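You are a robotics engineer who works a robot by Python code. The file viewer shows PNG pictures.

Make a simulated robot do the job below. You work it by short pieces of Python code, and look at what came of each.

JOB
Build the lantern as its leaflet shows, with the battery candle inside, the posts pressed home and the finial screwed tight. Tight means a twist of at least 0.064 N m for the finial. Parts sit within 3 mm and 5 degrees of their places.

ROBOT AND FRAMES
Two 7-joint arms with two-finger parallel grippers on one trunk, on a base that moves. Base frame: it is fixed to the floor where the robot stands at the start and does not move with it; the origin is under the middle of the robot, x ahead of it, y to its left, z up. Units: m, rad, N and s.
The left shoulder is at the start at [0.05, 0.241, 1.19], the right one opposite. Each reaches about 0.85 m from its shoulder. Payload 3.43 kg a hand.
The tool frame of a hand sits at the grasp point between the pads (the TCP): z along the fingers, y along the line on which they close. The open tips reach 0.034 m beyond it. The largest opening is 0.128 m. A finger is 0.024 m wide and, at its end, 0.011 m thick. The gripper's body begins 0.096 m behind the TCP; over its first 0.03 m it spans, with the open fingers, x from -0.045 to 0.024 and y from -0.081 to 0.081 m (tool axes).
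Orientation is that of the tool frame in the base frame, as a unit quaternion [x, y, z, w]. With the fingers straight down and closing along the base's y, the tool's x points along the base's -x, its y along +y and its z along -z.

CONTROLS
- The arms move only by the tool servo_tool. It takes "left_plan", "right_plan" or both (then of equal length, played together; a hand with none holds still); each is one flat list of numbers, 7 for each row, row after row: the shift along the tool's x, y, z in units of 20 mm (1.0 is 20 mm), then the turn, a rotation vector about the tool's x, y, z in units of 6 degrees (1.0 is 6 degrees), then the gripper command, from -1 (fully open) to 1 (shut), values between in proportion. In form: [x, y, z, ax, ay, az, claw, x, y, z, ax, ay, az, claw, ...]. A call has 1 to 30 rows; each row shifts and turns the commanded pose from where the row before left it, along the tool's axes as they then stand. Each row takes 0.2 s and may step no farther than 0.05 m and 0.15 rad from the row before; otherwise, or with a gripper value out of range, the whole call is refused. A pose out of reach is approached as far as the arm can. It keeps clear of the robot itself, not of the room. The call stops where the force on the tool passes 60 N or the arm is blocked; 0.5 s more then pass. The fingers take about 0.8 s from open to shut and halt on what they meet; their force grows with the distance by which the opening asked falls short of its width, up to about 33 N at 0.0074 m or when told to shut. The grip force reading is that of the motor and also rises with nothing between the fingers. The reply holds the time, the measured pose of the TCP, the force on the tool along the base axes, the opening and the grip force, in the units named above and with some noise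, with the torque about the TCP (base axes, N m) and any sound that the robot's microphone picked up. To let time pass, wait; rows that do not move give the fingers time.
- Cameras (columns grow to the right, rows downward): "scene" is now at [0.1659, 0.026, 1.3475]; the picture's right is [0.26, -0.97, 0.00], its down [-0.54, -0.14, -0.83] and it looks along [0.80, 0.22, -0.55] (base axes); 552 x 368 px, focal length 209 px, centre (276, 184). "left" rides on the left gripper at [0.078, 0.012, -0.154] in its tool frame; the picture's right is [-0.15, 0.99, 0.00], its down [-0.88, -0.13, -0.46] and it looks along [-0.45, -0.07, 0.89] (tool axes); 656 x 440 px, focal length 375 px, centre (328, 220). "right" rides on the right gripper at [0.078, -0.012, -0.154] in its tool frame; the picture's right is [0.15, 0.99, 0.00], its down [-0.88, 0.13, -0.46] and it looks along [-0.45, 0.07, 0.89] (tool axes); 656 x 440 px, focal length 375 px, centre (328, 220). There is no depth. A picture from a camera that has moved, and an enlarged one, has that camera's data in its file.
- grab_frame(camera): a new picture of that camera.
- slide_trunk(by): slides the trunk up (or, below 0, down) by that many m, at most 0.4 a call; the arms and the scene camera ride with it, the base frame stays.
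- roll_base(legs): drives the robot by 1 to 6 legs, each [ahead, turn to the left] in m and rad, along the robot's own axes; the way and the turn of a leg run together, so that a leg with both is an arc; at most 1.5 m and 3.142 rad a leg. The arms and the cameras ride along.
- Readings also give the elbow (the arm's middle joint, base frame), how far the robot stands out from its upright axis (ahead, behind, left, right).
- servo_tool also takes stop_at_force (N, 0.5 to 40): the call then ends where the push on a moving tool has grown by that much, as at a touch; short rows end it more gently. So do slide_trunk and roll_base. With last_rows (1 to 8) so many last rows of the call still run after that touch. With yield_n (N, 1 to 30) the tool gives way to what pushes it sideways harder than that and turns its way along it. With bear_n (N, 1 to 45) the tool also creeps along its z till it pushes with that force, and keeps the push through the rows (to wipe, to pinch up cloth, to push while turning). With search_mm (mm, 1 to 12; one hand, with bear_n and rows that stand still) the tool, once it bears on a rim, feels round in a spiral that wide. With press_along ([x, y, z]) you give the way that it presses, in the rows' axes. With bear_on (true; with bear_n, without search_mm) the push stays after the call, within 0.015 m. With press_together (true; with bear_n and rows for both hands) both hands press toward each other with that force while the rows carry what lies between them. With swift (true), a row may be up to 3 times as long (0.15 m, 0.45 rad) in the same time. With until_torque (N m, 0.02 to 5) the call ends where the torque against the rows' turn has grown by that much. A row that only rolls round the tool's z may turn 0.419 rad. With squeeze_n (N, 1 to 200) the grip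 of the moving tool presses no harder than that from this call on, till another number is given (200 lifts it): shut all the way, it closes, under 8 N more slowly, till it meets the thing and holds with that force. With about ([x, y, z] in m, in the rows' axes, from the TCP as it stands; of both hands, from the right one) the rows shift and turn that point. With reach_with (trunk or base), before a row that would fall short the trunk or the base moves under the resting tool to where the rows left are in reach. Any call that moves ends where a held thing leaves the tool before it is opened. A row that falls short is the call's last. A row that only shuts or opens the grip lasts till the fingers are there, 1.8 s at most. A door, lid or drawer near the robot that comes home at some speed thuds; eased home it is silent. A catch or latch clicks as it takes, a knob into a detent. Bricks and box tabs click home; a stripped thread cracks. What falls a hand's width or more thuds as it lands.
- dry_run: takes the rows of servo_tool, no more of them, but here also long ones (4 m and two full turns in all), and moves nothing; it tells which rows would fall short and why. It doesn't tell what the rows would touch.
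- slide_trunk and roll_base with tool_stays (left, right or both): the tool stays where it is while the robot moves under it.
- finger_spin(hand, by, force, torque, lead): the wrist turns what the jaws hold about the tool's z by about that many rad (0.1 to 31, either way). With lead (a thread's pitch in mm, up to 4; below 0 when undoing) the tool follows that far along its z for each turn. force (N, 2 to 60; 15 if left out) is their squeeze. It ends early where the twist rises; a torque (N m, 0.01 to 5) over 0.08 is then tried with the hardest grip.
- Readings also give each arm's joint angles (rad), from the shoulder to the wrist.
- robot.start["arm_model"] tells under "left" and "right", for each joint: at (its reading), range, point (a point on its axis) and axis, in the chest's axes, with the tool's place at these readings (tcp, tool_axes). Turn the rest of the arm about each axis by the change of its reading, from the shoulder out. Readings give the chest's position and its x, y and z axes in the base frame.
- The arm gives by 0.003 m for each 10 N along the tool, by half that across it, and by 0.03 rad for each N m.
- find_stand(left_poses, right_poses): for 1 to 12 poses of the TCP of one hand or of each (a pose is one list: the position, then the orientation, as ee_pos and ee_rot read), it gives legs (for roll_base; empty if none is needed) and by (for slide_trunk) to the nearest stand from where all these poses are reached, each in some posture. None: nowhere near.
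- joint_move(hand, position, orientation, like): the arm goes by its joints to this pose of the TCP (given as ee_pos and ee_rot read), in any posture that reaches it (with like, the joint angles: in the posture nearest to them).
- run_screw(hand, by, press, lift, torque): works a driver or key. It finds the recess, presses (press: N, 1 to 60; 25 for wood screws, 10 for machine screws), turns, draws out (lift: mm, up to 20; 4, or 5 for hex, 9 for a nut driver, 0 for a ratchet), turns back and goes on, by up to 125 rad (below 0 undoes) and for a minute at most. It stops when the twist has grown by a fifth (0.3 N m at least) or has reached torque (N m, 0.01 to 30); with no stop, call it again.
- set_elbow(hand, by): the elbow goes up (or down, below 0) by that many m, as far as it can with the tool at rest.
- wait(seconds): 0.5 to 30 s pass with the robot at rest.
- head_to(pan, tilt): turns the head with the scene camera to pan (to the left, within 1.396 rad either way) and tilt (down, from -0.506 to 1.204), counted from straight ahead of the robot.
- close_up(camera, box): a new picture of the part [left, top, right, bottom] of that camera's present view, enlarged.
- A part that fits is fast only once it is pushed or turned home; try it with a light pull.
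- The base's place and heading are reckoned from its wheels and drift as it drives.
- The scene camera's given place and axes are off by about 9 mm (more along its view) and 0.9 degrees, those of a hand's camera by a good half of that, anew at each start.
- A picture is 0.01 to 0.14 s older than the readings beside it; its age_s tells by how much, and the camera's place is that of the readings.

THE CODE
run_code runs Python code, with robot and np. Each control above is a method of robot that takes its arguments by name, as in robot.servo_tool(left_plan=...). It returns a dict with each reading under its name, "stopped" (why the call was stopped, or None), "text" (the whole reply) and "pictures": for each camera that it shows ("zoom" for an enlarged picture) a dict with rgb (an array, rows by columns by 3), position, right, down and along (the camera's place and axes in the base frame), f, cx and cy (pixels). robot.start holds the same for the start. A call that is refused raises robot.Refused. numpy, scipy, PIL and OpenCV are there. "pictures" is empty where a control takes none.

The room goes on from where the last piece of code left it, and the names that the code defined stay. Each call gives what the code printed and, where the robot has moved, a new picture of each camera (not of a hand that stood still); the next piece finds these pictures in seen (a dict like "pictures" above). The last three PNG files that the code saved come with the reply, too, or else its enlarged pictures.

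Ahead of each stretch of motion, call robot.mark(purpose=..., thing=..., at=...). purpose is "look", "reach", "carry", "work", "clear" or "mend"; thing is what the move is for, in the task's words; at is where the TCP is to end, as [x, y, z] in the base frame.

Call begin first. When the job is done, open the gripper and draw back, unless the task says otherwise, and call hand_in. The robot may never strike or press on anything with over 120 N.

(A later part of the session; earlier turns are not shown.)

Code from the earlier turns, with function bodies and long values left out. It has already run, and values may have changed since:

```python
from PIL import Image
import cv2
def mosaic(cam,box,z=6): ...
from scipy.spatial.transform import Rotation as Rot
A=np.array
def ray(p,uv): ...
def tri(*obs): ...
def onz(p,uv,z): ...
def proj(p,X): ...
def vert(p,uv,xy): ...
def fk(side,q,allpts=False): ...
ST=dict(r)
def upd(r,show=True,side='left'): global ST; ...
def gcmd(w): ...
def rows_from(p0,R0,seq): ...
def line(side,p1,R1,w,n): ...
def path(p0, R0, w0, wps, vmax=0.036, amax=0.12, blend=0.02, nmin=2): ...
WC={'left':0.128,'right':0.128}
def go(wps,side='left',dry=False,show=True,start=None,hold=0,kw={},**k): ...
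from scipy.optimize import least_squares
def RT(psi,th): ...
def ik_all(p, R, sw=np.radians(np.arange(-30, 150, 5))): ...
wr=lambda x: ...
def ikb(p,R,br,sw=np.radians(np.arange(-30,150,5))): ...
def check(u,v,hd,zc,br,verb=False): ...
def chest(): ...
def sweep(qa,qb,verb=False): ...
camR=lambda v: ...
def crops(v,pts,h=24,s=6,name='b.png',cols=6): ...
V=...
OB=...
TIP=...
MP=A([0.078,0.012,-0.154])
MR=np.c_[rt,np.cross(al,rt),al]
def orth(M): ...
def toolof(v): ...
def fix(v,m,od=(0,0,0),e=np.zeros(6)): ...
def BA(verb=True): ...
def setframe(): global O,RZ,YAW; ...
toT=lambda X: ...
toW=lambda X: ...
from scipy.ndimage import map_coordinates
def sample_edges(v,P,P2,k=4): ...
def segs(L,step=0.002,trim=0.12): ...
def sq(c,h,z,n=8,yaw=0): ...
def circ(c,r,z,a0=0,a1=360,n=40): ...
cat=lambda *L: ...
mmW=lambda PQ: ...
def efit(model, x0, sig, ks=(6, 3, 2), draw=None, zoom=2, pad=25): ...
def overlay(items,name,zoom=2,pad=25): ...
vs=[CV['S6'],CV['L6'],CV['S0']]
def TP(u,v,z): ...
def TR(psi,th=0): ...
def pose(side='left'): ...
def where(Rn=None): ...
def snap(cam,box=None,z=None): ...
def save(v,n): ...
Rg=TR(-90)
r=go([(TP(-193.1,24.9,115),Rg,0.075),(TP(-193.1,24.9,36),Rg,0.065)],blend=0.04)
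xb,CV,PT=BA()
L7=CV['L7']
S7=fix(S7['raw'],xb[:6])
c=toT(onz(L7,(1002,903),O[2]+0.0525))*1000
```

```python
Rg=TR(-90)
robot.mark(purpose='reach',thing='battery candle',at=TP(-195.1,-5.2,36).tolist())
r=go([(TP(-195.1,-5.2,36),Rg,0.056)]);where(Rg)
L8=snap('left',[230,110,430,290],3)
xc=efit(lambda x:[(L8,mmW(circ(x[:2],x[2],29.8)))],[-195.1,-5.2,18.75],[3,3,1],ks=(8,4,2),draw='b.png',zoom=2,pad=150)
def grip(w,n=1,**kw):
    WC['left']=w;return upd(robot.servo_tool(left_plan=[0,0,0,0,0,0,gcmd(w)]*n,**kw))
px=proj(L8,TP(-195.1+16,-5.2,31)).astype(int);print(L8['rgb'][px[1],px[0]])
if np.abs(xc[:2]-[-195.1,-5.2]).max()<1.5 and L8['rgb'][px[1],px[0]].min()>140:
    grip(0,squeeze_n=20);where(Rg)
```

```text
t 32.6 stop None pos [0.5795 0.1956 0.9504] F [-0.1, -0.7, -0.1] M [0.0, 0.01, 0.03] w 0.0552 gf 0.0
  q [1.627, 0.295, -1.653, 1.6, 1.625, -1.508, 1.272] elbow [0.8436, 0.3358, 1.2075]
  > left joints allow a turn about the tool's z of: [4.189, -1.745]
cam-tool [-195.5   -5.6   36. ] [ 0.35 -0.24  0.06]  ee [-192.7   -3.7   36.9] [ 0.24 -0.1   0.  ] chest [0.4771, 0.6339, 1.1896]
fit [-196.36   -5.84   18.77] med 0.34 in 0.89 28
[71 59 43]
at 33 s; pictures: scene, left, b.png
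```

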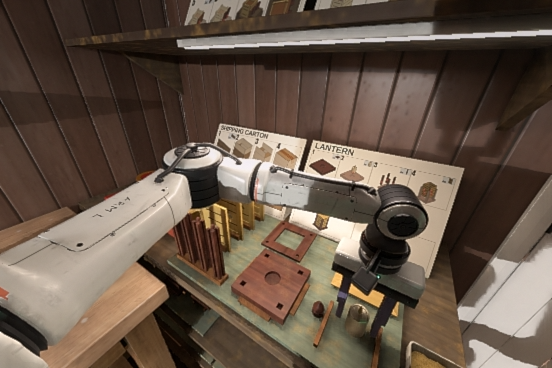

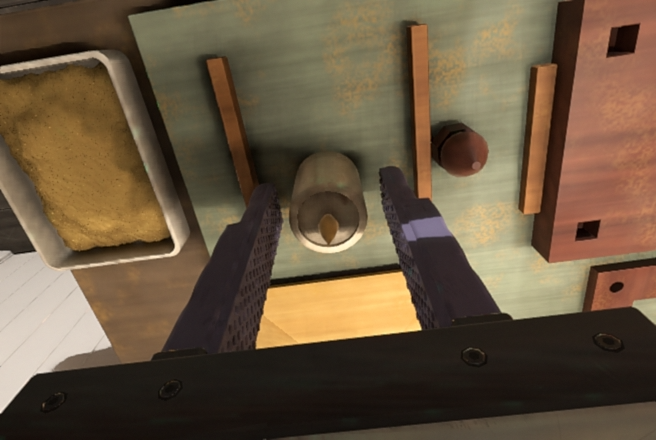

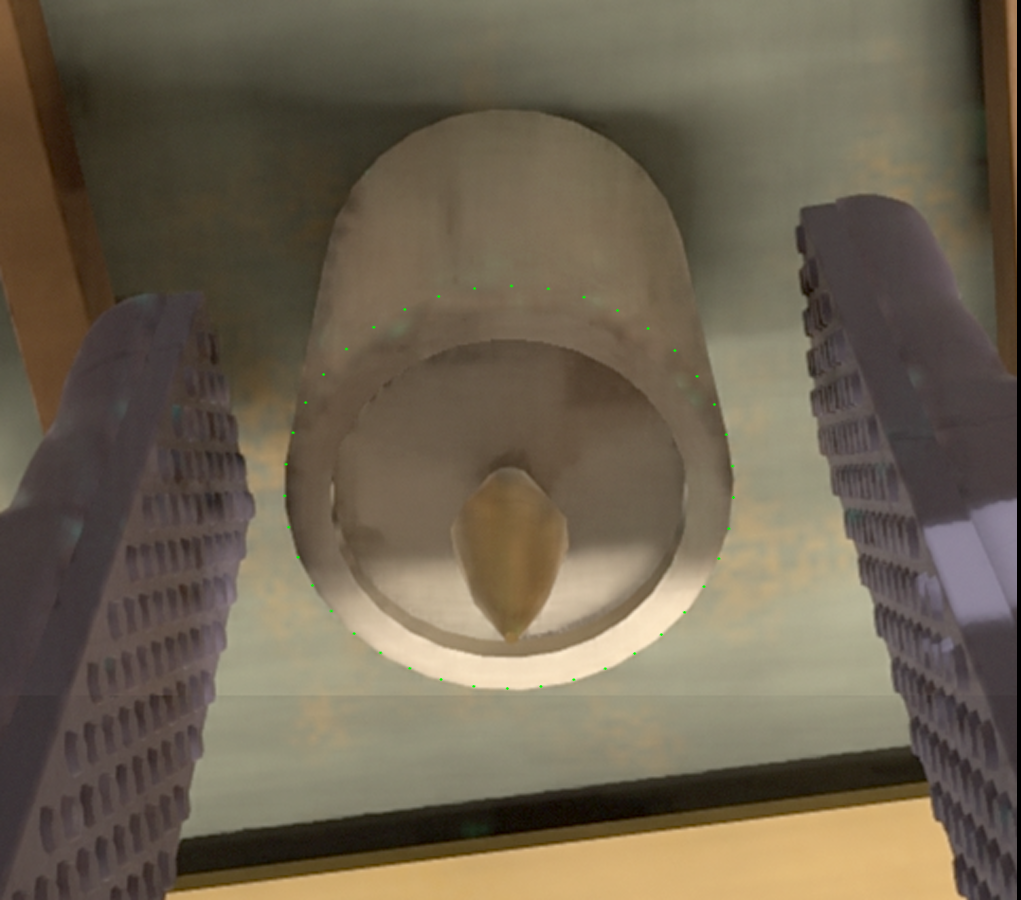

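```python
def pose(side='left'):
    pe,Re=A(ST[side+'_ee_pos']),Rot.from_quat(ST[side+'_ee_rot'])
    if side!='left': return pe,Re
    p,R=toolof(robot.grab_frame(camera='left')['pictures']['left'])
    return (p+pe)/2,Rot.concatenate([R,Re]).mean()
def where(Rn=None):
    p,R=toolof(robot.grab_frame(camera='left')['pictures']['left']);pe,Re=A(ST['left_ee_pos']),Rot.from_quat(ST['left_ee_rot'])
    pc,Rc=chest();T,Rk=fk('left',ST['left_joint angles'])
    f=lambda R:np.round(np.degrees(RZ.inv().apply((R*Rn.inv()).as_rotvec())),2) if Rn is not None else ''
    print('cam',np.round(toT(p)*1000,1),f(R),' ee',np.round(toT(pe)*1000,1),f(Re),' fk',np.round(toT(pc+Rc.apply(T))*1000,1),f(Rc*Rot.from_matrix(Rk)),'chest z',pc[2])
grip(0,squeeze_n=20);where(Rg)
assert 0.033<ST['left_gripper_width']<0.04
robot.mark(purpose='carry',thing='battery candle',at=TP(0,0,50).tolist())
r=go([(TP(-194.5,-5,98),Rg),(TP(0,0,98),Rg),(TP(0,0,64),Rg)],blend=0.025);where(Rg)
L9=snap('left');S9=snap('scene',[215,220,335,335]);save(L9,'a.png');save(S9,'b.png')
```

```text
t 33.7 stop None pos [0.5795 0.1956 0.9505] F [0.1, 0.1, -1.0] M [0.0, -0.01, -0.01] w 0.0367 gf 18.7
  q [1.627, 0.297, -1.653, 1.6, 1.627, -1.508, 1.272] elbow [0.8436, 0.3358, 1.2075]
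  > left_mean force: [-0.08, -0.1, -0.06]
  > left joints allow a turn about the tool's z of: [4.189, -1.745]
cam [-195.5   -5.5   36. ] [ 0.36 -0.25  0.07]  ee [-192.7   -3.7   37. ] [ 0.24 -0.1   0.  ]  fk [-193.    -5.    36.4] [ 0.31 -0.17  0.17] chest z 1.1896
t 36.3 stop None pos [0.7725 0.2244 0.9767] F [-0.4, 0.5, -0.6] M [0.02, 0.02, -0.02] w 0.0367 gf 19.5
  q [1.677, 0.86, -1.628, 1.836, 1.646, -1.571, 0.946] elbow [0.9777, 0.4472, 1.2121]
  > left joints allow a turn about the tool's z of: [3.84, -2.094]
cam [ 0.9  0.2 63. ] [-0.02  0.26  0.07]  ee [ 2.4 -0.5 63.2] [0.02 0.32 0.  ]  fk [ 2.9  0.4 63.7] [-0.04  0.27  0.09] chest z 1.1884
at 36 s; pictures: scene, left, a.png, b.png
```

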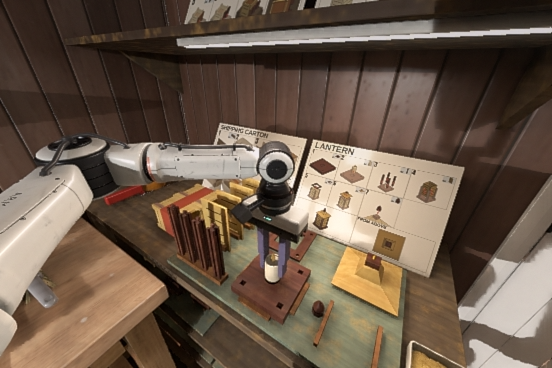

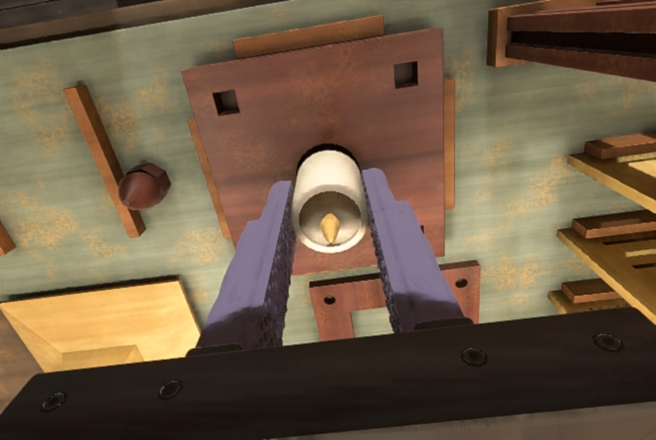

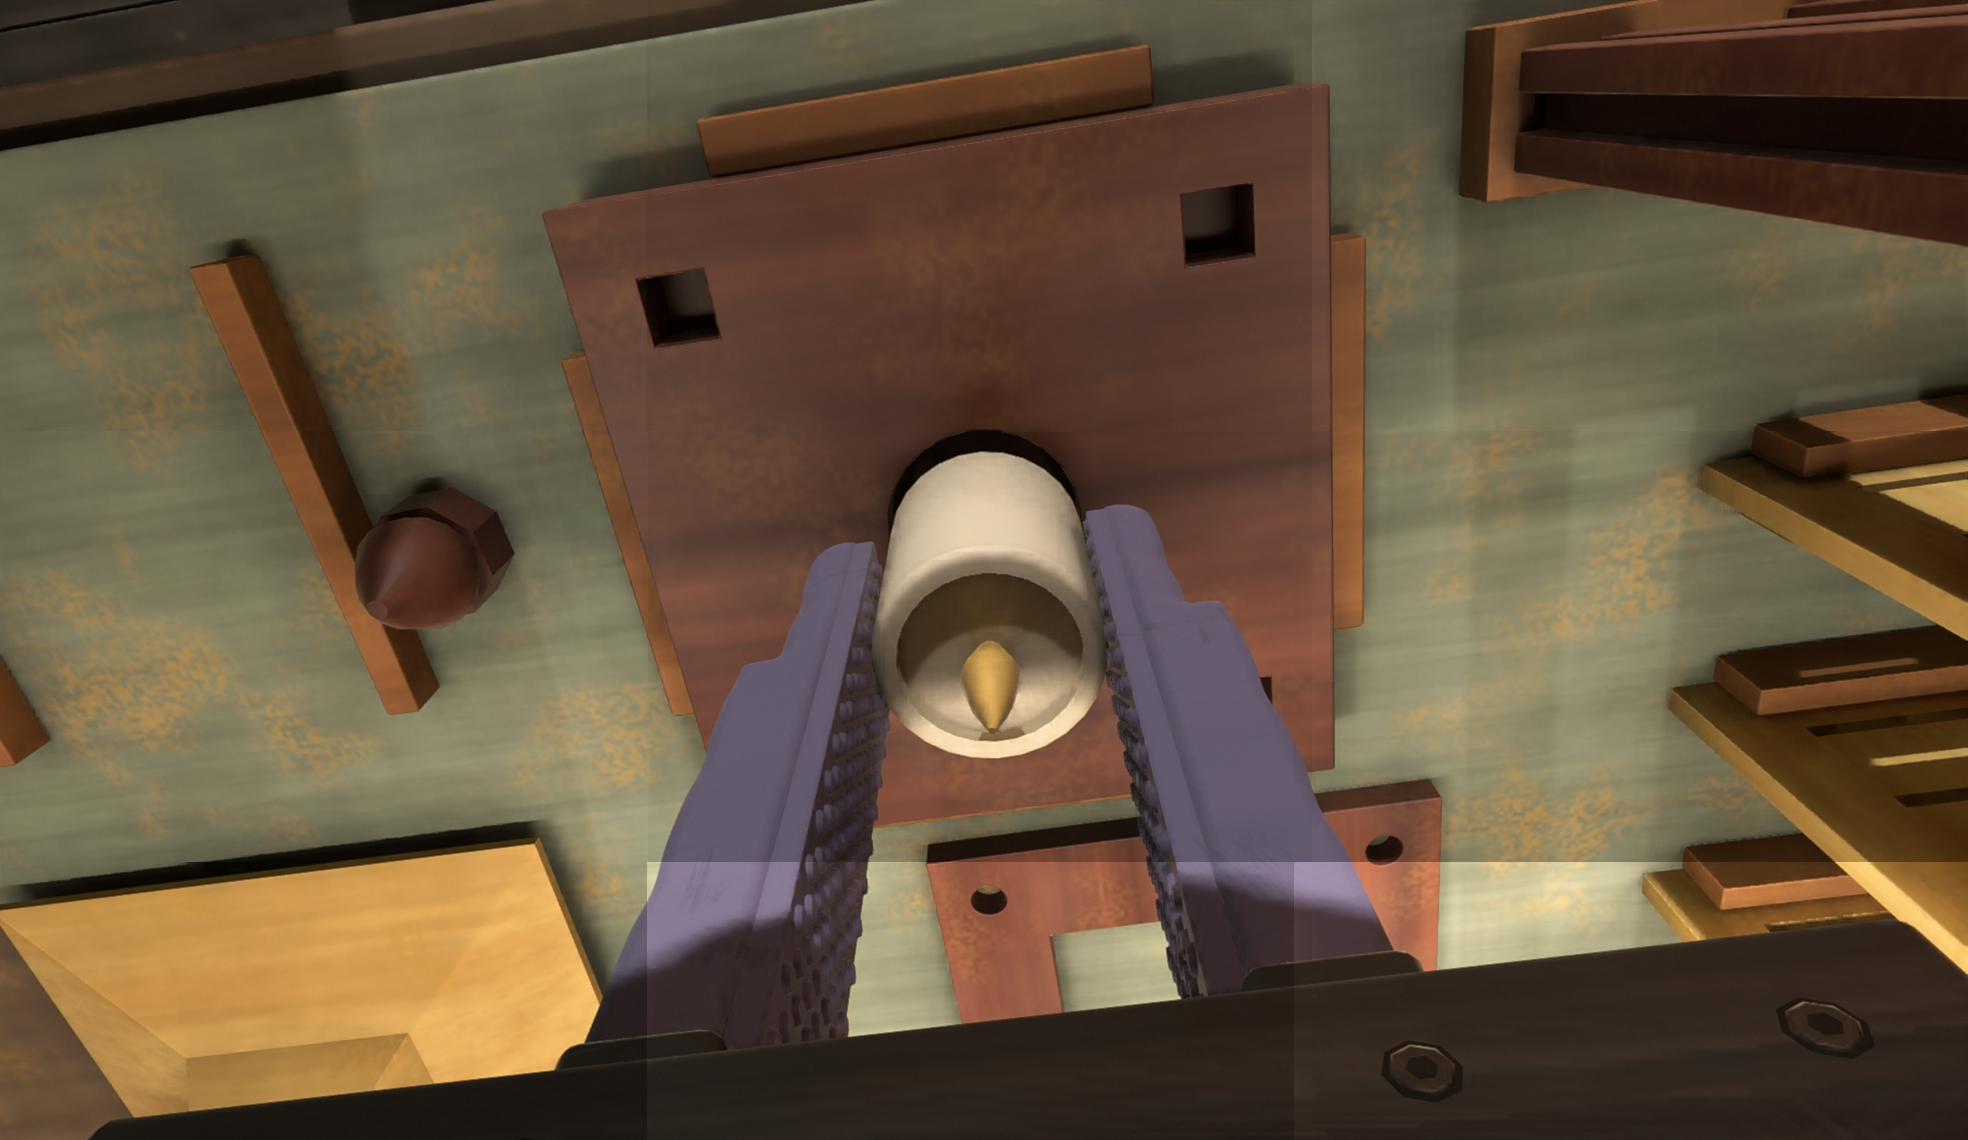

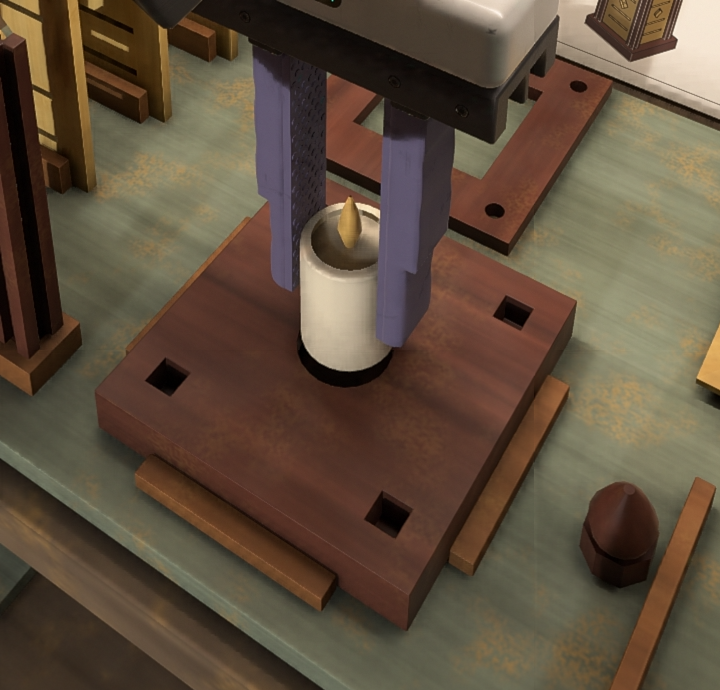

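```python
vs=[CV['S6'],CV['L6'],CV['S0'],CV['S4']]
def frameM(x,z=None):
    z=x[3] if z is None else z;Z=Rot.from_euler('z',x[2],degrees=True)
    return cat(sq(x[:2],x[4],z,16,x[2]),sq(x[:2],x[5],z,10,x[2]),*[circ(A(x[:2])+Z.apply([a*50,b*50,0])[:2],x[6],z,n=12) for a in(-1,1) for b in(-1,1)])
xf=efit(lambda x:[(v,mmW(frameM(x))) for v in vs],[36,-155.6,0.6,-13,63,35,4.2],[1,1,1,1,2,2,1],ks=(4,2,2),draw='c.png')
xr=efit(lambda x:[(v,mmW(sq(x[:2],x[4],x[3],20,x[2]))) for v in vs],[-195,-142.3,0,-10.9,72.1],[1,1,1,1,1],ks=(2,2))
xbs=efit(lambda x:[(v,mmW(cat(sq(x[:2],x[3],0,20,x[2]),*[sq(A(x[:2])+[a*50,b*50],x[4],0) for a in(-1,1) for b in(-1,1)]))) for v in vs],[0,0,0,69.8,6.25],[1,1,1,1,1],ks=(2,2))
FB=sq((0,0),xbs[3],0,24);FH={(a,b):sq((a*50,b*50),xbs[4],0,8) for a in(-1,1) for b in(-1,1)};FF=frameM(xf);FR=sq(xr[:2],xr[4],xr[3],14,xr[2])
FEAT=[FB,*FH.values(),FF,FR]
def nudge(v,e):
    if '_g' not in v: v['_g']=cv2.GaussianBlur((v['rgb']/255.)**0.7,(0,0),0.7)
    return fix(v,np.zeros(6),e=np.r_[A(e[:3])/1000,np.radians(e[3:])])
def localize(v,feat=None,draw=None,ks=(8,4,2,2)):
    PQ=mmW(cat(*(feat or FEAT)))
    e=efit(lambda e:[(nudge(v,e),PQ)],np.zeros(6),[.4,.4,.4,.06,.06,.06],ks=ks,draw=draw)
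    return nudge(v,e)
def truetool(v):
    R=orth(camR(v))@Rot.from_rotvec(xb[9:12]).as_matrix().T;p=A(v['position'])-R@xb[6:9];R=R@MR.T
    return p-R@MP,Rot.from_matrix(R)
def showtool(v,Rn):
    p,R=truetool(v);print('true tool',np.round(toT(p)*1000,1),np.round(np.degrees(RZ.inv().apply((R*Rn.inv()).as_rotvec())),2))
l=localize(L9,draw='a.png');s_=localize(S9);showtool(l,Rg)
print('flame',toT(tri((l,(992,731)),(s_,(350,197)))[0])*1000)
xc=efit(lambda x:[(l,mmW(cat(circ(x[:2],18.75,x[2]-50.3,25,155),circ(x[3:5],18.75,x[2],200,340)))),(s_,mmW(cat(circ(x[:2],18.75,x[2]-50.3,50,160),circ(x[3:5],18.75,x[2],-50,130))))],[0,0,57,0,0],[2,2,1,2,2],ks=(8,4,2),draw='b.png',zoom=3)
```

```text
fit [  35.97 -155.42    0.56  -12.88   63.99   36.09    4.3 ] med 0.29 in 0.96 580
fit [-195.08 -142.13   -0.05  -10.71   72.21] med 0.29 in 0.88 301
fit [ 0.12  0.01 -0.13 70.02  6.27] med 0.41 in 0.82 832
fit [-0.1  -1.08  0.18 -0.05  0.02 -0.  ] med 0.41 in 0.69 254
fit [-0.01 -1.12 -0.04  0.01  0.07  0.04] med 0.21 in 0.84 313
true tool [ 0.6 -1.  63.2] [-0.07  0.29  0.06]
flame [ 0.6371 -1.7757 79.3411]
fit [ 0.12 -1.85 56.5   0.44 -1.78] med 0.23 in 0.81 160
at 36 s; pictures: c.png, a.png, b.png
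```

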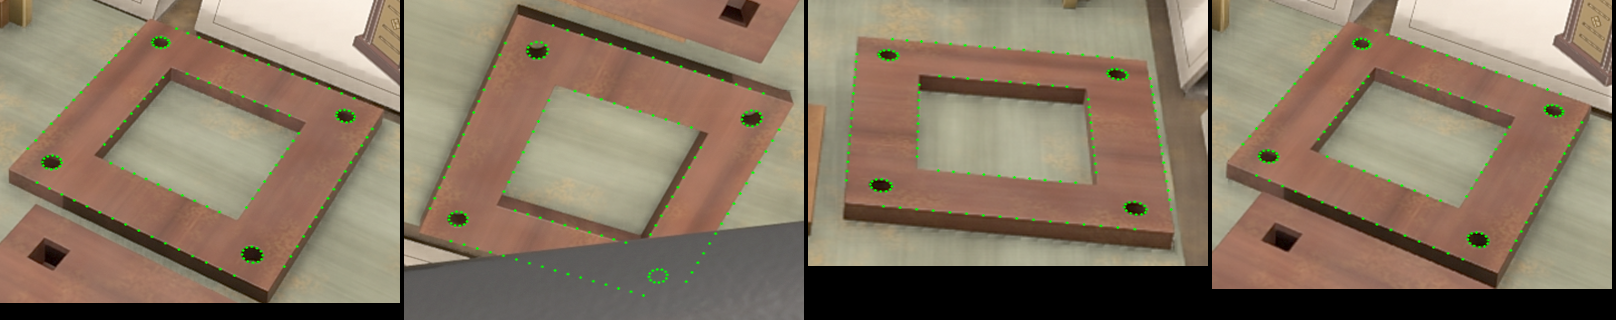

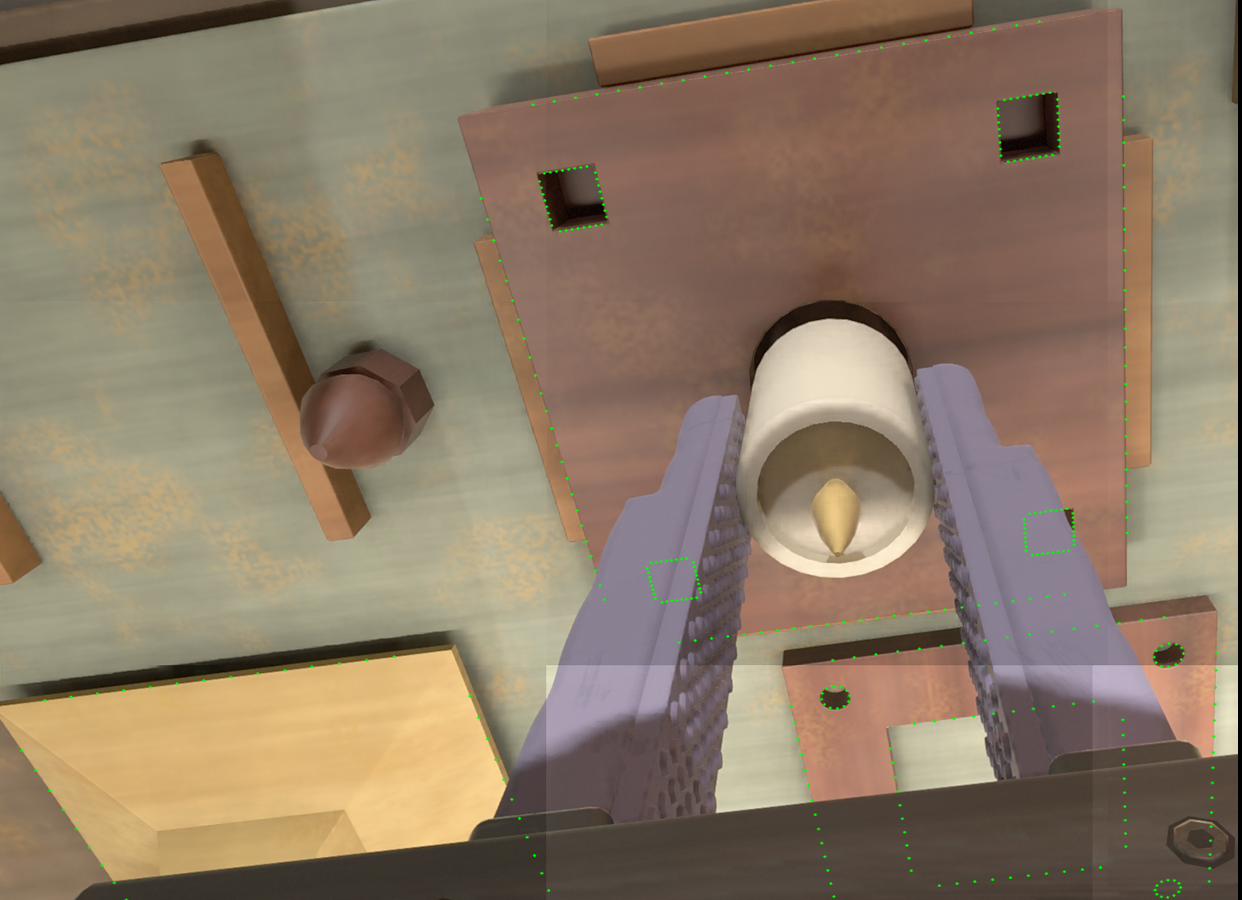

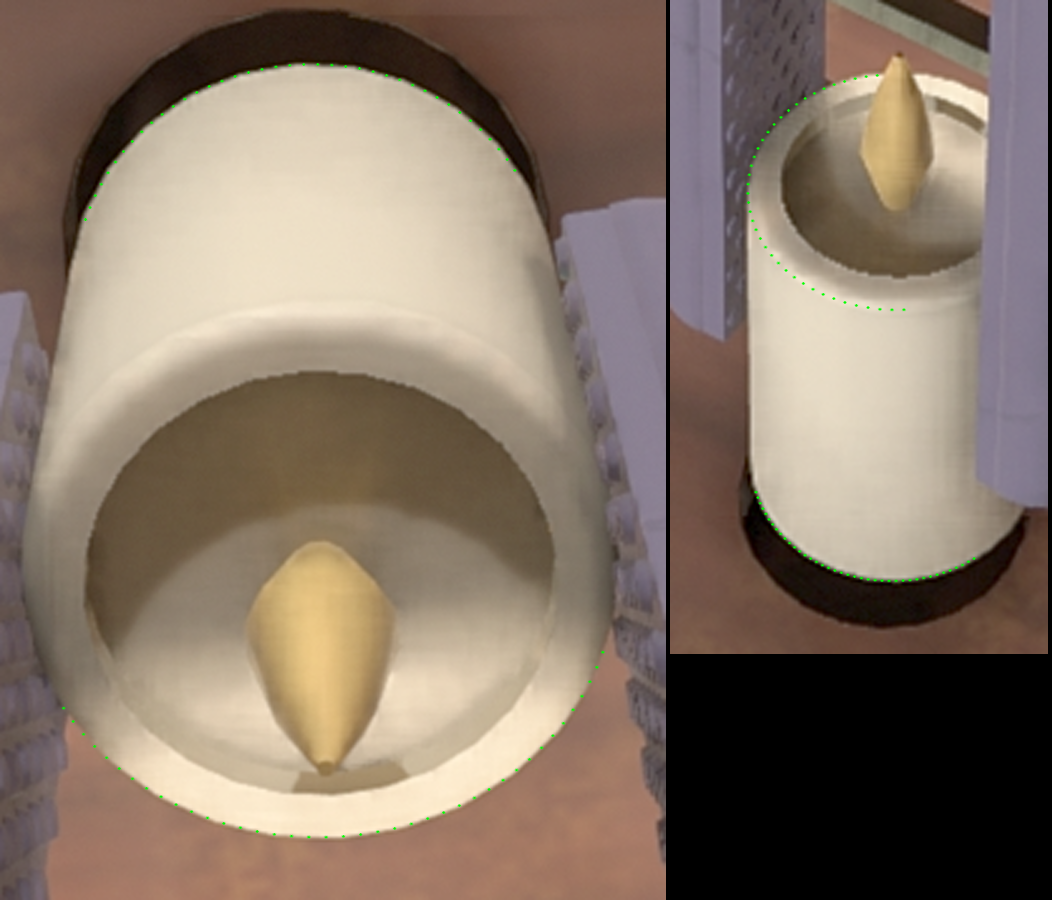

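```python
def rel(steps,w=None,show=True,**kw):
    # steps: (du,dv,dz[,ru,rv,rz]) in mm and degrees, table axes
    p,R=pose();seq=[];p0,R0=p.copy(),R
    ws=[WC['left']]*len(steps) if w is None else (w if hasattr(w,'__len__') else [w]*len(steps))
    for s,wi in zip(steps,ws):
        p=p+RZ.apply(A(s[:3],float))/1000
        if len(s)>3: R=Rot.from_rotvec(RZ.apply(np.radians(s[3:6])))*R
        seq.append((p,R,wi))
    WC['left']=ws[-1]
    return upd(robot.servo_tool(left_plan=rows_from(p0,R0,seq),**kw),show)
robot.mark(purpose='carry',thing='battery candle',at=TP(0,0,49).tolist())
r=rel([(-0.1,1.9,-1),(0,0,-2),(0,0,-3),(0,0,-3),(0,0,-2),(0,0,-1.5),(0,0,-1.5),(0,0,-1.5),(0,0,-1.5)],stop_at_force=4);where(Rg)
l=localize(snap('left'));showtool(l,Rg)
s_=snap('scene',[215,220,335,335]);save(s_,'b.png')
```

```text
t 38.9 stop stopped in row 9 (left hand): the force on the tool changed by as much as was asked; the commanded pose now lies on the row's line, as far along as the tool got pos [0.7705 0.2268 0.9621] F [0.6, -0.7, 1.2] M [0.04, 0.0, -0.02] w 0.0367 gf 19.2
  q [1.648, 0.864, -1.637, 1.85, 1.62, -1.545, 0.955] elbow [0.9777, 0.444, 1.2035]
  > left joints allow a turn about the tool's z of: [3.84, -1.92]
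  > stopped in row 9 (left hand): the force on the tool changed by as much as was asked; the commanded pose now lies on the row's line, as far along as the tool got
cam [ 0.2  2.2 49. ] [-0.01  0.28  0.02]  ee [ 0.7  2.1 48.6] [0.02 0.32 0.  ]  fk [ 1.8  3.1 49. ] [-0.02  0.33  0.06] chest z 1.1884
fit [-0.38 -0.7   0.11  0.08 -0.01  0.08] med 0.56 in 0.63 238
true tool [-0.1  1.7 49. ] [0.07 0.26 0.09]
at 39 s; pictures: scene, left, b.png
```

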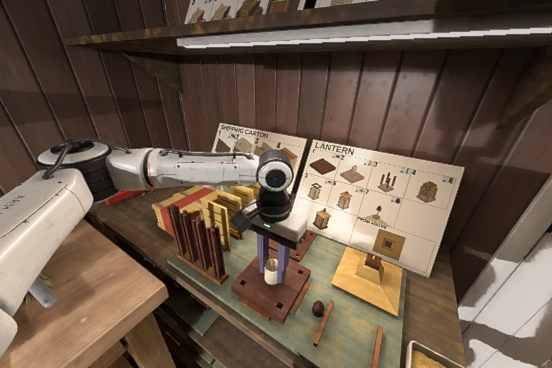

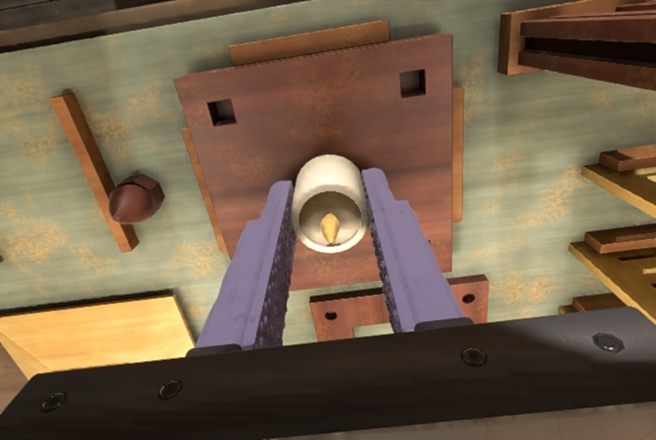

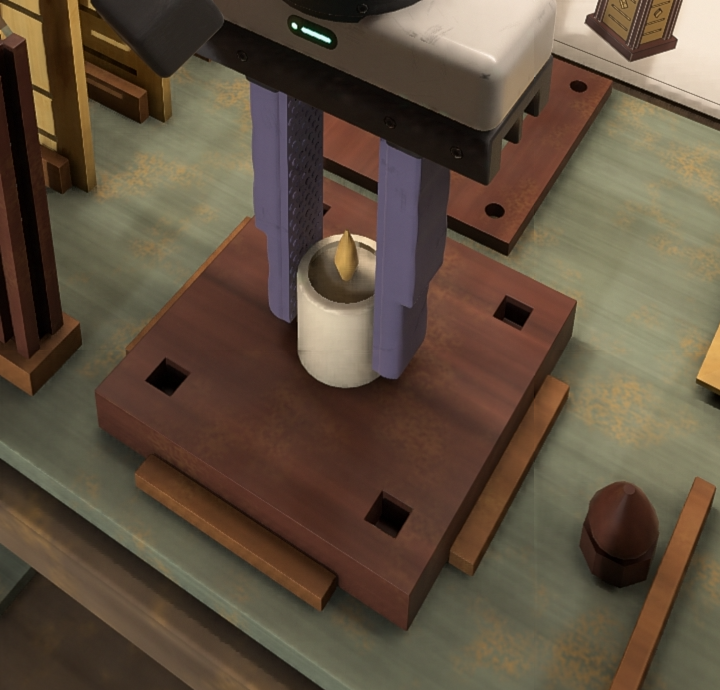

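```python
def bars(c,h,g,z,n=4):
    return cat(*[sq((c[0]+a*(h+g)/2,c[1]+b*(h+g)/2),(h-g)/2,z,n) for a in(-1,1) for b in(-1,1)])
def postV(cb,ct,h,z0,z1,corners,n=20):
    return segs([((cb[0]+a*h,cb[1]+b*h,z0),(ct[0]+a*h,ct[1]+b*h,z1)) for a,b in corners],n)
for uv in [(316,346),(276,320),(358,312)]: print(toT(onz(CV['S6'],uv,O[2]+0.1405))*1000)
print(toT(tri((CV['S6'],(316,346)),(CV['S4'],(328,295)),(CV['S0'],(314.5,132)))[0])*1000,toT(tri((CV['S6'],(360,631)),(CV['S4'],(340,573)),(CV['S0'],(319.5,336.5)))[0])*1000)
vs=[CV['S6'],CV['S4'],CV['S0']]
POSTS=[]
for i,u in enumerate((115.5,159.8,204.2,249.3)):
    x=efit(lambda x:[(v,mmW(bars(x[:2],x[2],x[3],x[4]))) for v in vs],[u,59.4,10,3.5,141],[1,1,1,1,2],ks=(4,3,2),draw='a.png' if i==0 else None,zoom=5);POSTS.append(x)
l9=localize(L9)
x=POSTS[0]
y=efit(lambda y:[(v,mmW(cat(postV(y[:2],x[:2],x[2],y[2],x[4],[(1,1),(-1,1),(-1,-1)]),segs([((y[0]-x[2],y[1]+s*x[2],y[2]),(y[0]-x[2],y[1]+s*x[3],y[2])) for s in(-1,1)],8)))) for v in (CV['S6'],l9)],[115.5,59.4,-10],[1,1,2],draw='b.png')
```

```text
[106.0344  69.2229 140.5   ]
[127.9293  67.3419 140.5   ]
[106.9878  48.3926 140.5   ]
[106.0265  69.6191 141.7424] [105.7838  69.9566  -6.7416]
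fit [115.16  59.91  10.01   3.46 142.72] med 0.43 in 0.74 191
fit [160.26  59.98   9.99   3.44 142.8 ] med 0.44 in 0.74 191
fit [199.02  59.64   9.34   3.32 142.63] med 0.57 in 0.58 171
fit [245.42  60.09   9.93   3.33 141.66] med 0.51 in 0.59 172
fit [-0.1  -1.08  0.18 -0.05  0.02 -0.  ] med 0.41 in 0.69 254
fit [116.13  60.    -9.71] med 0.75 in 0.51 131
at 39 s; pictures: a.png, b.png
```

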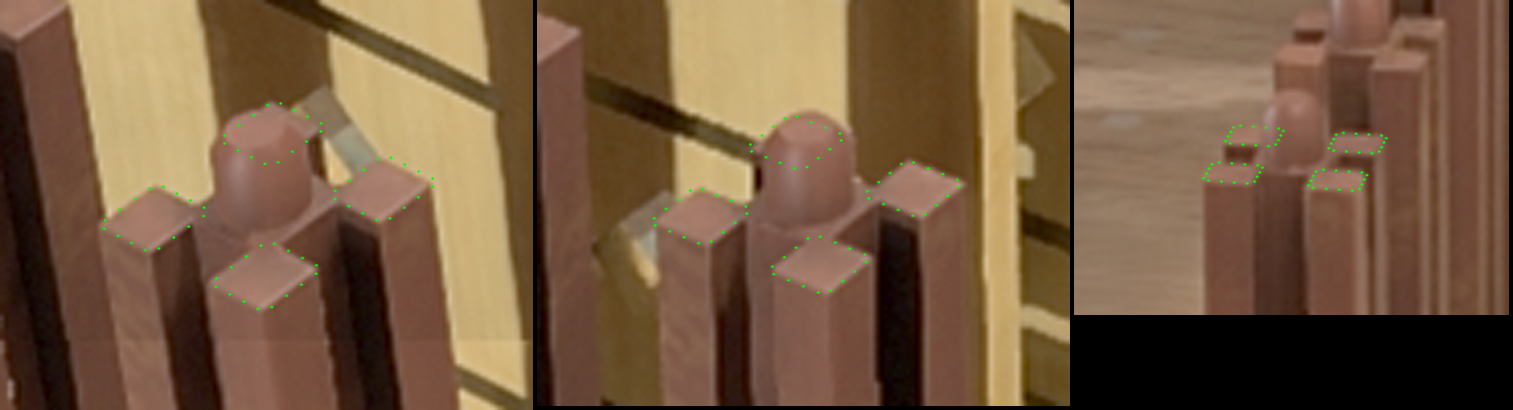

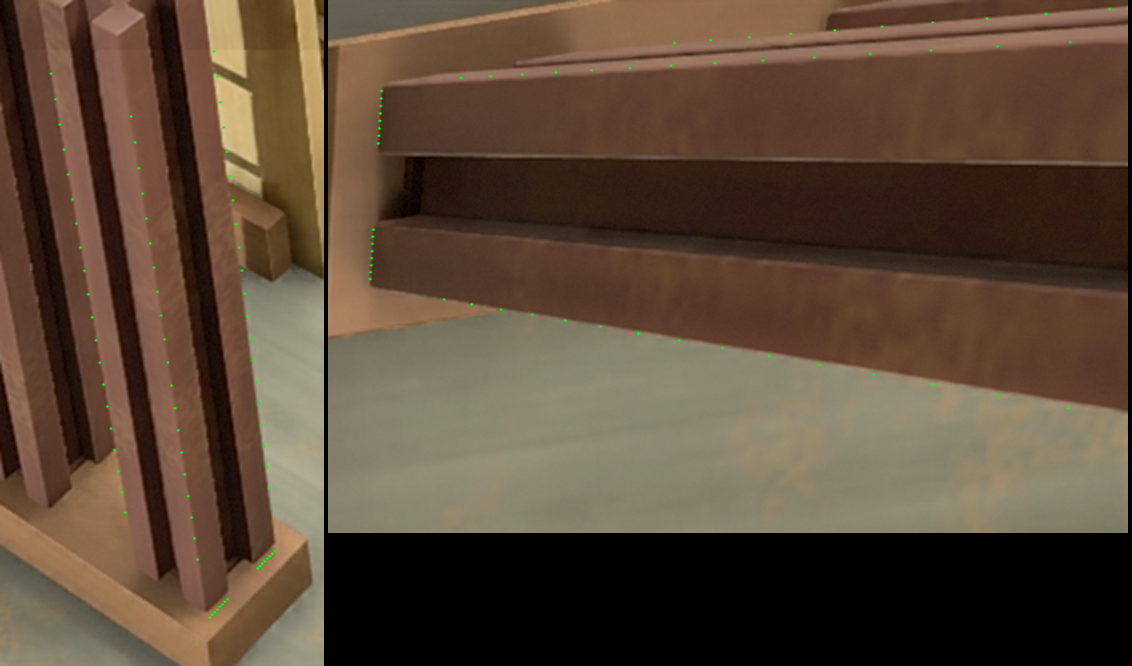

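```python
def tpose(feat=None,box=None,Rn=None,ks=(8,4,2,2)):
    l=localize(snap('left',box),feat,ks=ks)
    if Rn is not None: showtool(l,Rn)
    return truetool(l),l
st=truetool(l)
robot.mark(purpose='clear',thing='battery candle',at=TP(0,0,115).tolist())
grip(0.052)
robot.mark(purpose='reach',thing='post',at=TP(115.2,60,141).tolist())
r=go([(TP(0,1,120),Rg,0.052),(TP(45,35,200),Rg,0.034),(TP(115.2,60,203),Rg,0.032),(TP(115.2,60,141),Rg,0.032)],start=st,blend=0.02,vmax=0.03);where(Rg)
st,l=tpose(Rn=Rg);save(l,'a.png')
s_=localize(snap('scene',[160,175,335,335]));save(s_,'b.png')
```

```text
t 39.8 stop None pos [0.7705 0.2268 0.9621] F [-0.7, 1.1, 0.5] M [-0.04, -0.03, -0.01] w 0.0516 gf 0.0
  q [1.648, 0.864, -1.637, 1.85, 1.62, -1.546, 0.955] elbow [0.9777, 0.444, 1.2035]
  > left_mean force: [-0.07, -0.12, 0.01]
  > left joints allow a turn about the tool's z of: [3.84, -1.92]
t 42.8 stop None pos [0.8775 0.2999 1.0536] F [0.7, 0.0, -0.1] M [-0.02, 0.0, 0.02] w 0.0329 gf 0.1
  q [1.799, 1.23, -1.499, 1.969, 1.752, -1.803, 0.733] elbow [1.0229, 0.552, 1.2141]
  > left joints allow a turn about the tool's z of: [3.665, -2.269]
cam [114.3  61.2 141. ] [-0.14 -0.17  0.19]  ee [116.4  60.5 140.1] [-0.25 -0.06  0.  ]  fk [116.3  61.7 141.1] [-0.19 -0.13  0.01] chest z 1.1885
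fit [ 1.37 -1.08  0.18 -0.03  0.03 -0.11] med 0.26 in 0.88 255
true tool [115.2  59.9 141.3] [-0.16 -0.13  0.08]
fit [ 0.02 -0.34 -0.07 -0.06  0.09  0.03] med 0.15 in 0.99 378
at 43 s; pictures: scene, left, a.png, b.png
```

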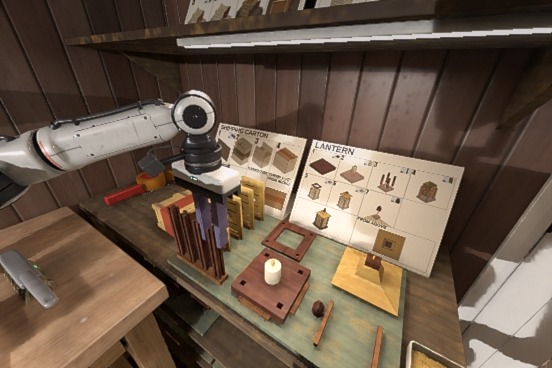

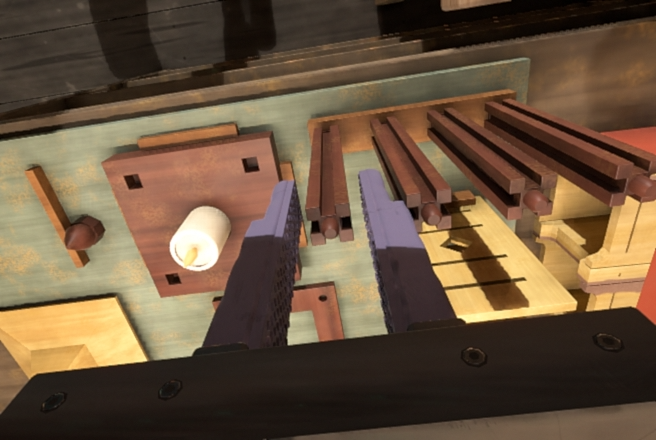

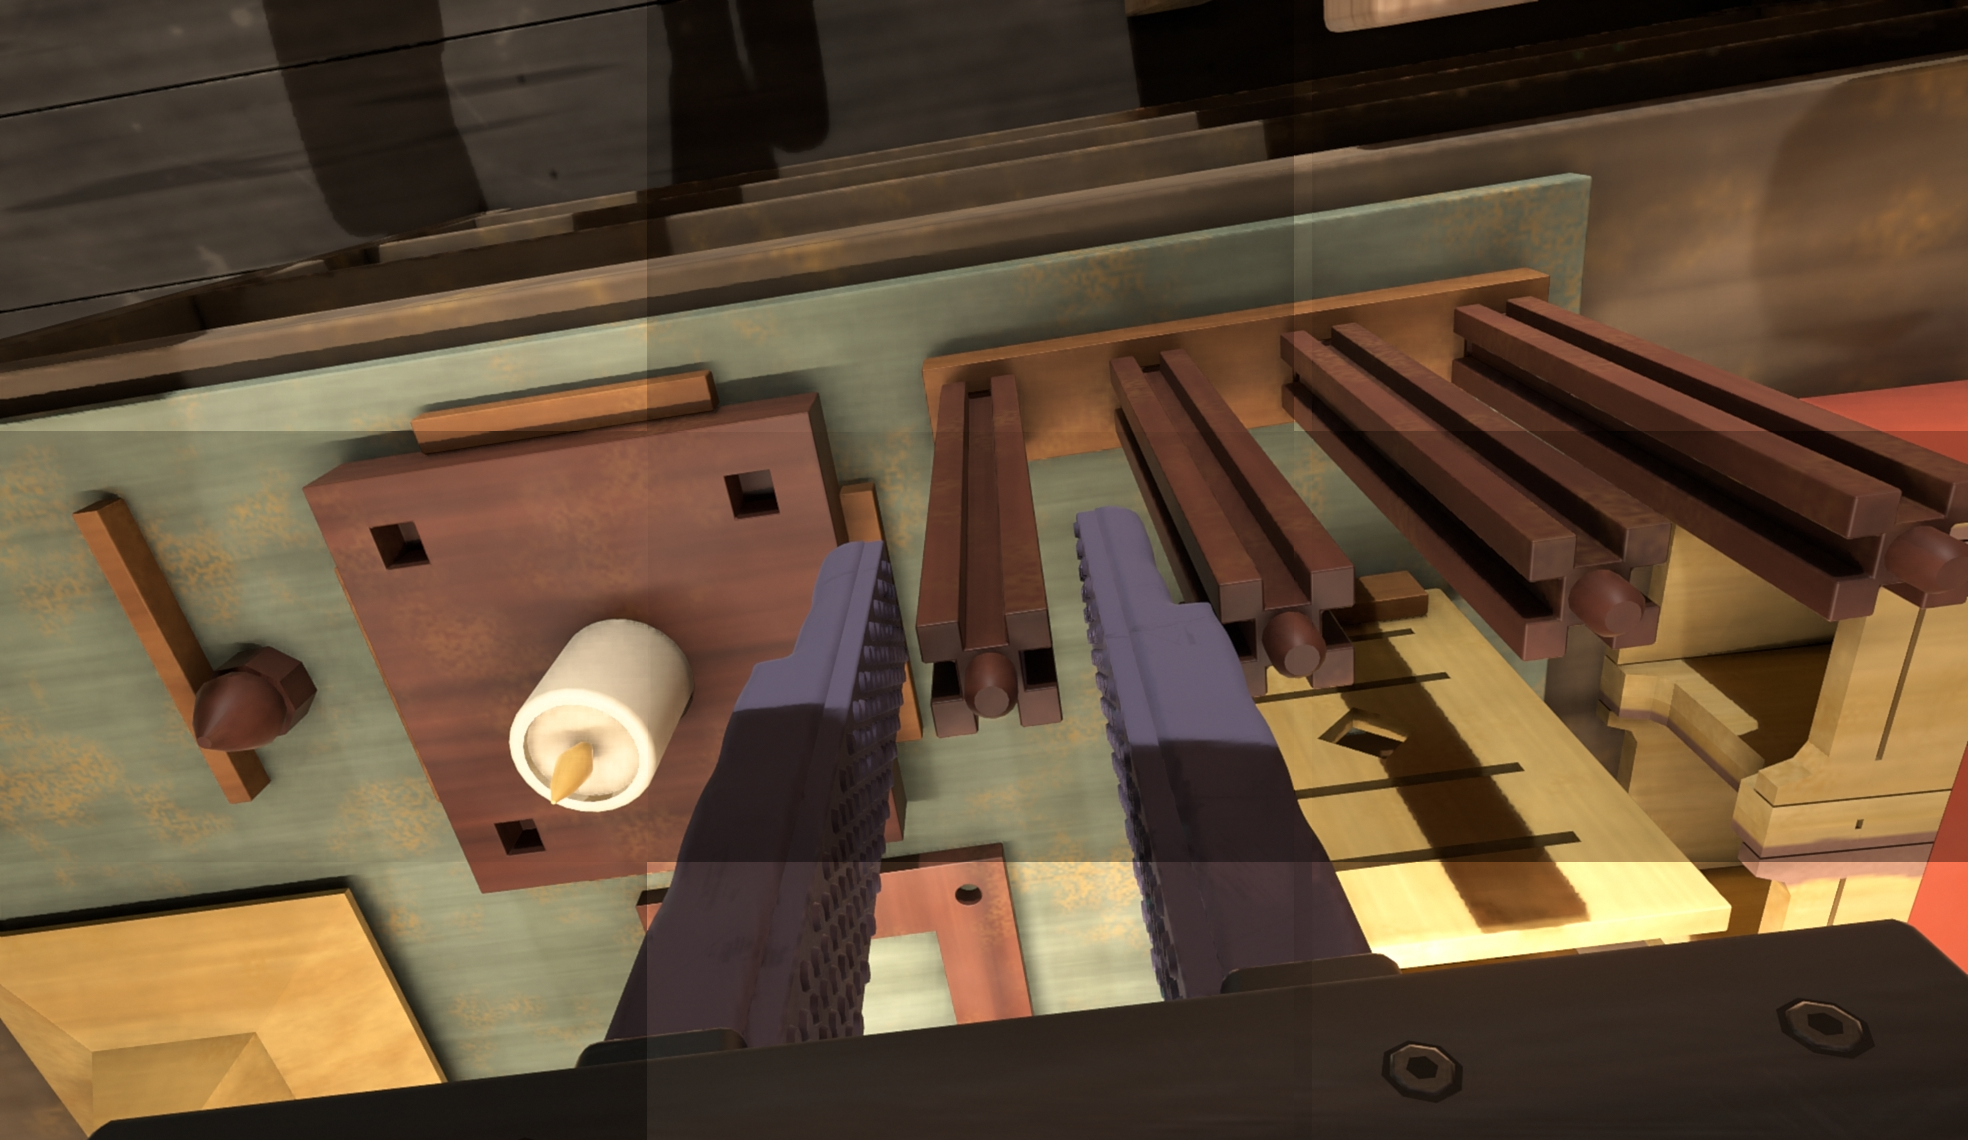

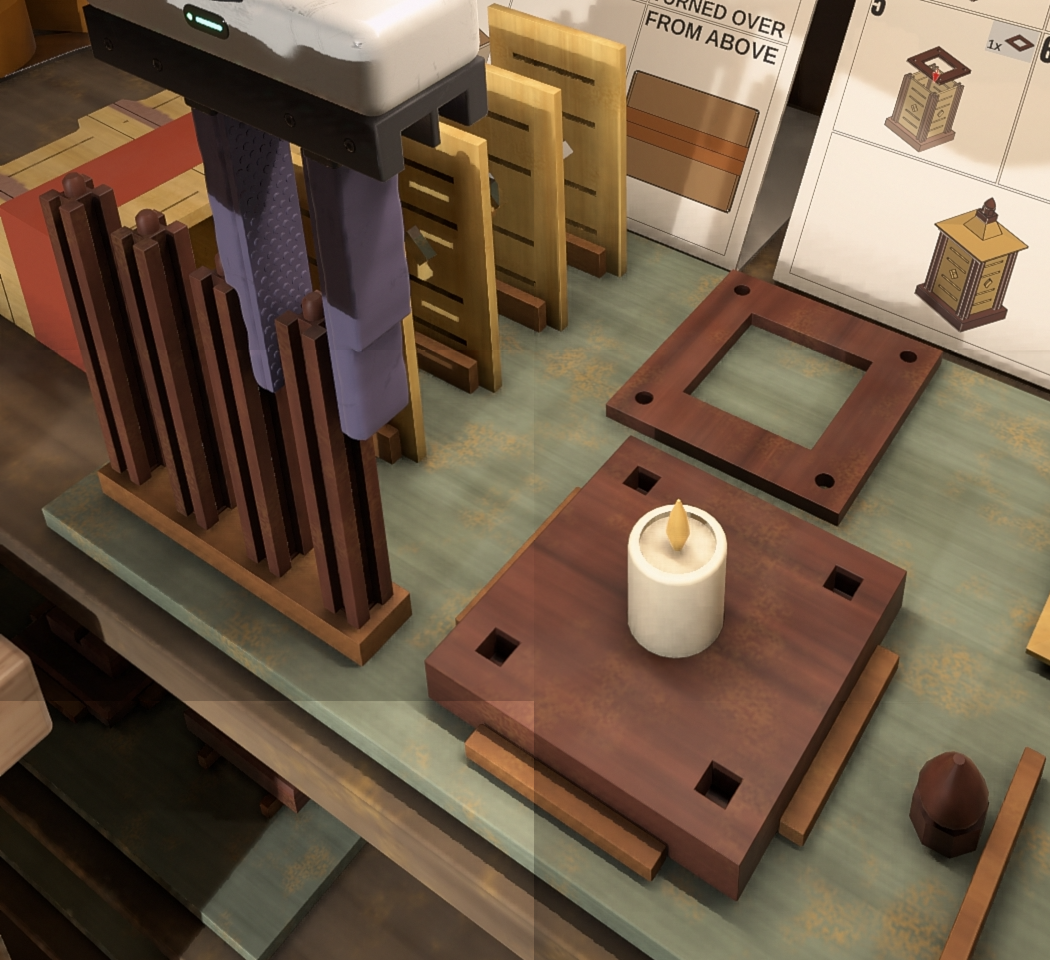

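```python
l_rack,s_rack=l,s_
POSTS=[]
for i,u in enumerate((115.2,160.2,205.2,250.2)):
    POSTS.append(efit(lambda x:[(v,mmW(bars(x[:2],x[2],x[3],x[4],6))) for v in (l,s_,CV['S4'])],[u,60,10,3.4,142.7],[.5,.5,.3,.3,1],ks=(4,3,2),draw='c.png' if i==0 else None,zoom=5))
robot.mark(purpose='reach',thing='post',at=TP(115.2,60,141).tolist())
grip(0,squeeze_n=200)
assert 0.015<ST['left_gripper_width']<0.022
robot.mark(purpose='carry',thing='post',at=TP(50,-50,168).tolist())
p=toT(st[0])*1000
r=go([(TP(p[0],p[1],180),st[1]),(TP(50,-50,180),Rg),(TP(50,-50,168),Rg)],start=st,blend=0.012,vmax=0.022);where(Rg)
st,l=tpose(Rn=Rg)
lz=localize(snap('left',[200,40,420,260],6));save(lz,'a.png')
s_=localize(snap('scene',[215,160,335,335]));save(s_,'b.png')
```

```text
fit [115.31  60.02   9.96   3.33 142.27] med 0.64 in 0.57 265
fit [160.06  60.22   9.98   3.36 142.72] med 0.62 in 0.58 242
fit [205.51  60.03   9.91   3.46 142.36] med 0.68 in 0.56 273
fit [250.31  59.98   9.77   3.45 142.6 ] med 0.6 in 0.59 248
t 43.6 stop None pos [0.8776 0.3001 1.0535] F [0.4, -0.2, 0.0] M [0.01, 0.0, 0.02] w 0.0195 gf 33.3
  q [1.799, 1.232, -1.497, 1.969, 1.752, -1.803, 0.731] elbow [1.0229, 0.552, 1.2141]
  > left_mean force: [-0.08, -0.19, -0.14]
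  > left joints allow a turn about the tool's z of: [3.665, -2.269]
t 46.2 stop None pos [0.8261 0.1825 1.0811] F [-0.4, 0.6, -0.4] M [-0.01, 0.04, 0.01] w 0.0195 gf 32.4
  q [1.833, 0.81, -1.546, 1.52, 1.738, -1.792, 0.703] elbow [0.9659, 0.4391, 1.2479]
  > left joints allow a turn about the tool's z of: [3.665, -2.269]
cam [ 48.7 -49.3 168. ] [-0.15 -0.19  0.09]  ee [ 50.  -49.1 167.6] [-0.26 -0.23  0.  ]  fk [ 51.9 -48.4 168. ] [-0.25 -0.2   0.14] chest z 1.1883
fit [ 1.27 -0.67 -0.24 -0.01  0.12 -0.06] med 0.43 in 0.68 290
true tool [ 49.5 -50.1 167.7] [-0.15 -0.07  0.03]
fit [ 0.87 -0.55  0.07  0.01  0.02 -0.  ] med 0.69 in 0.54 127
fit [-0.04 -0.52  0.01 -0.04  0.09  0.03] med 0.15 in 0.94 368
at 46 s; pictures: scene, left, c.png, a.png, b.png
```

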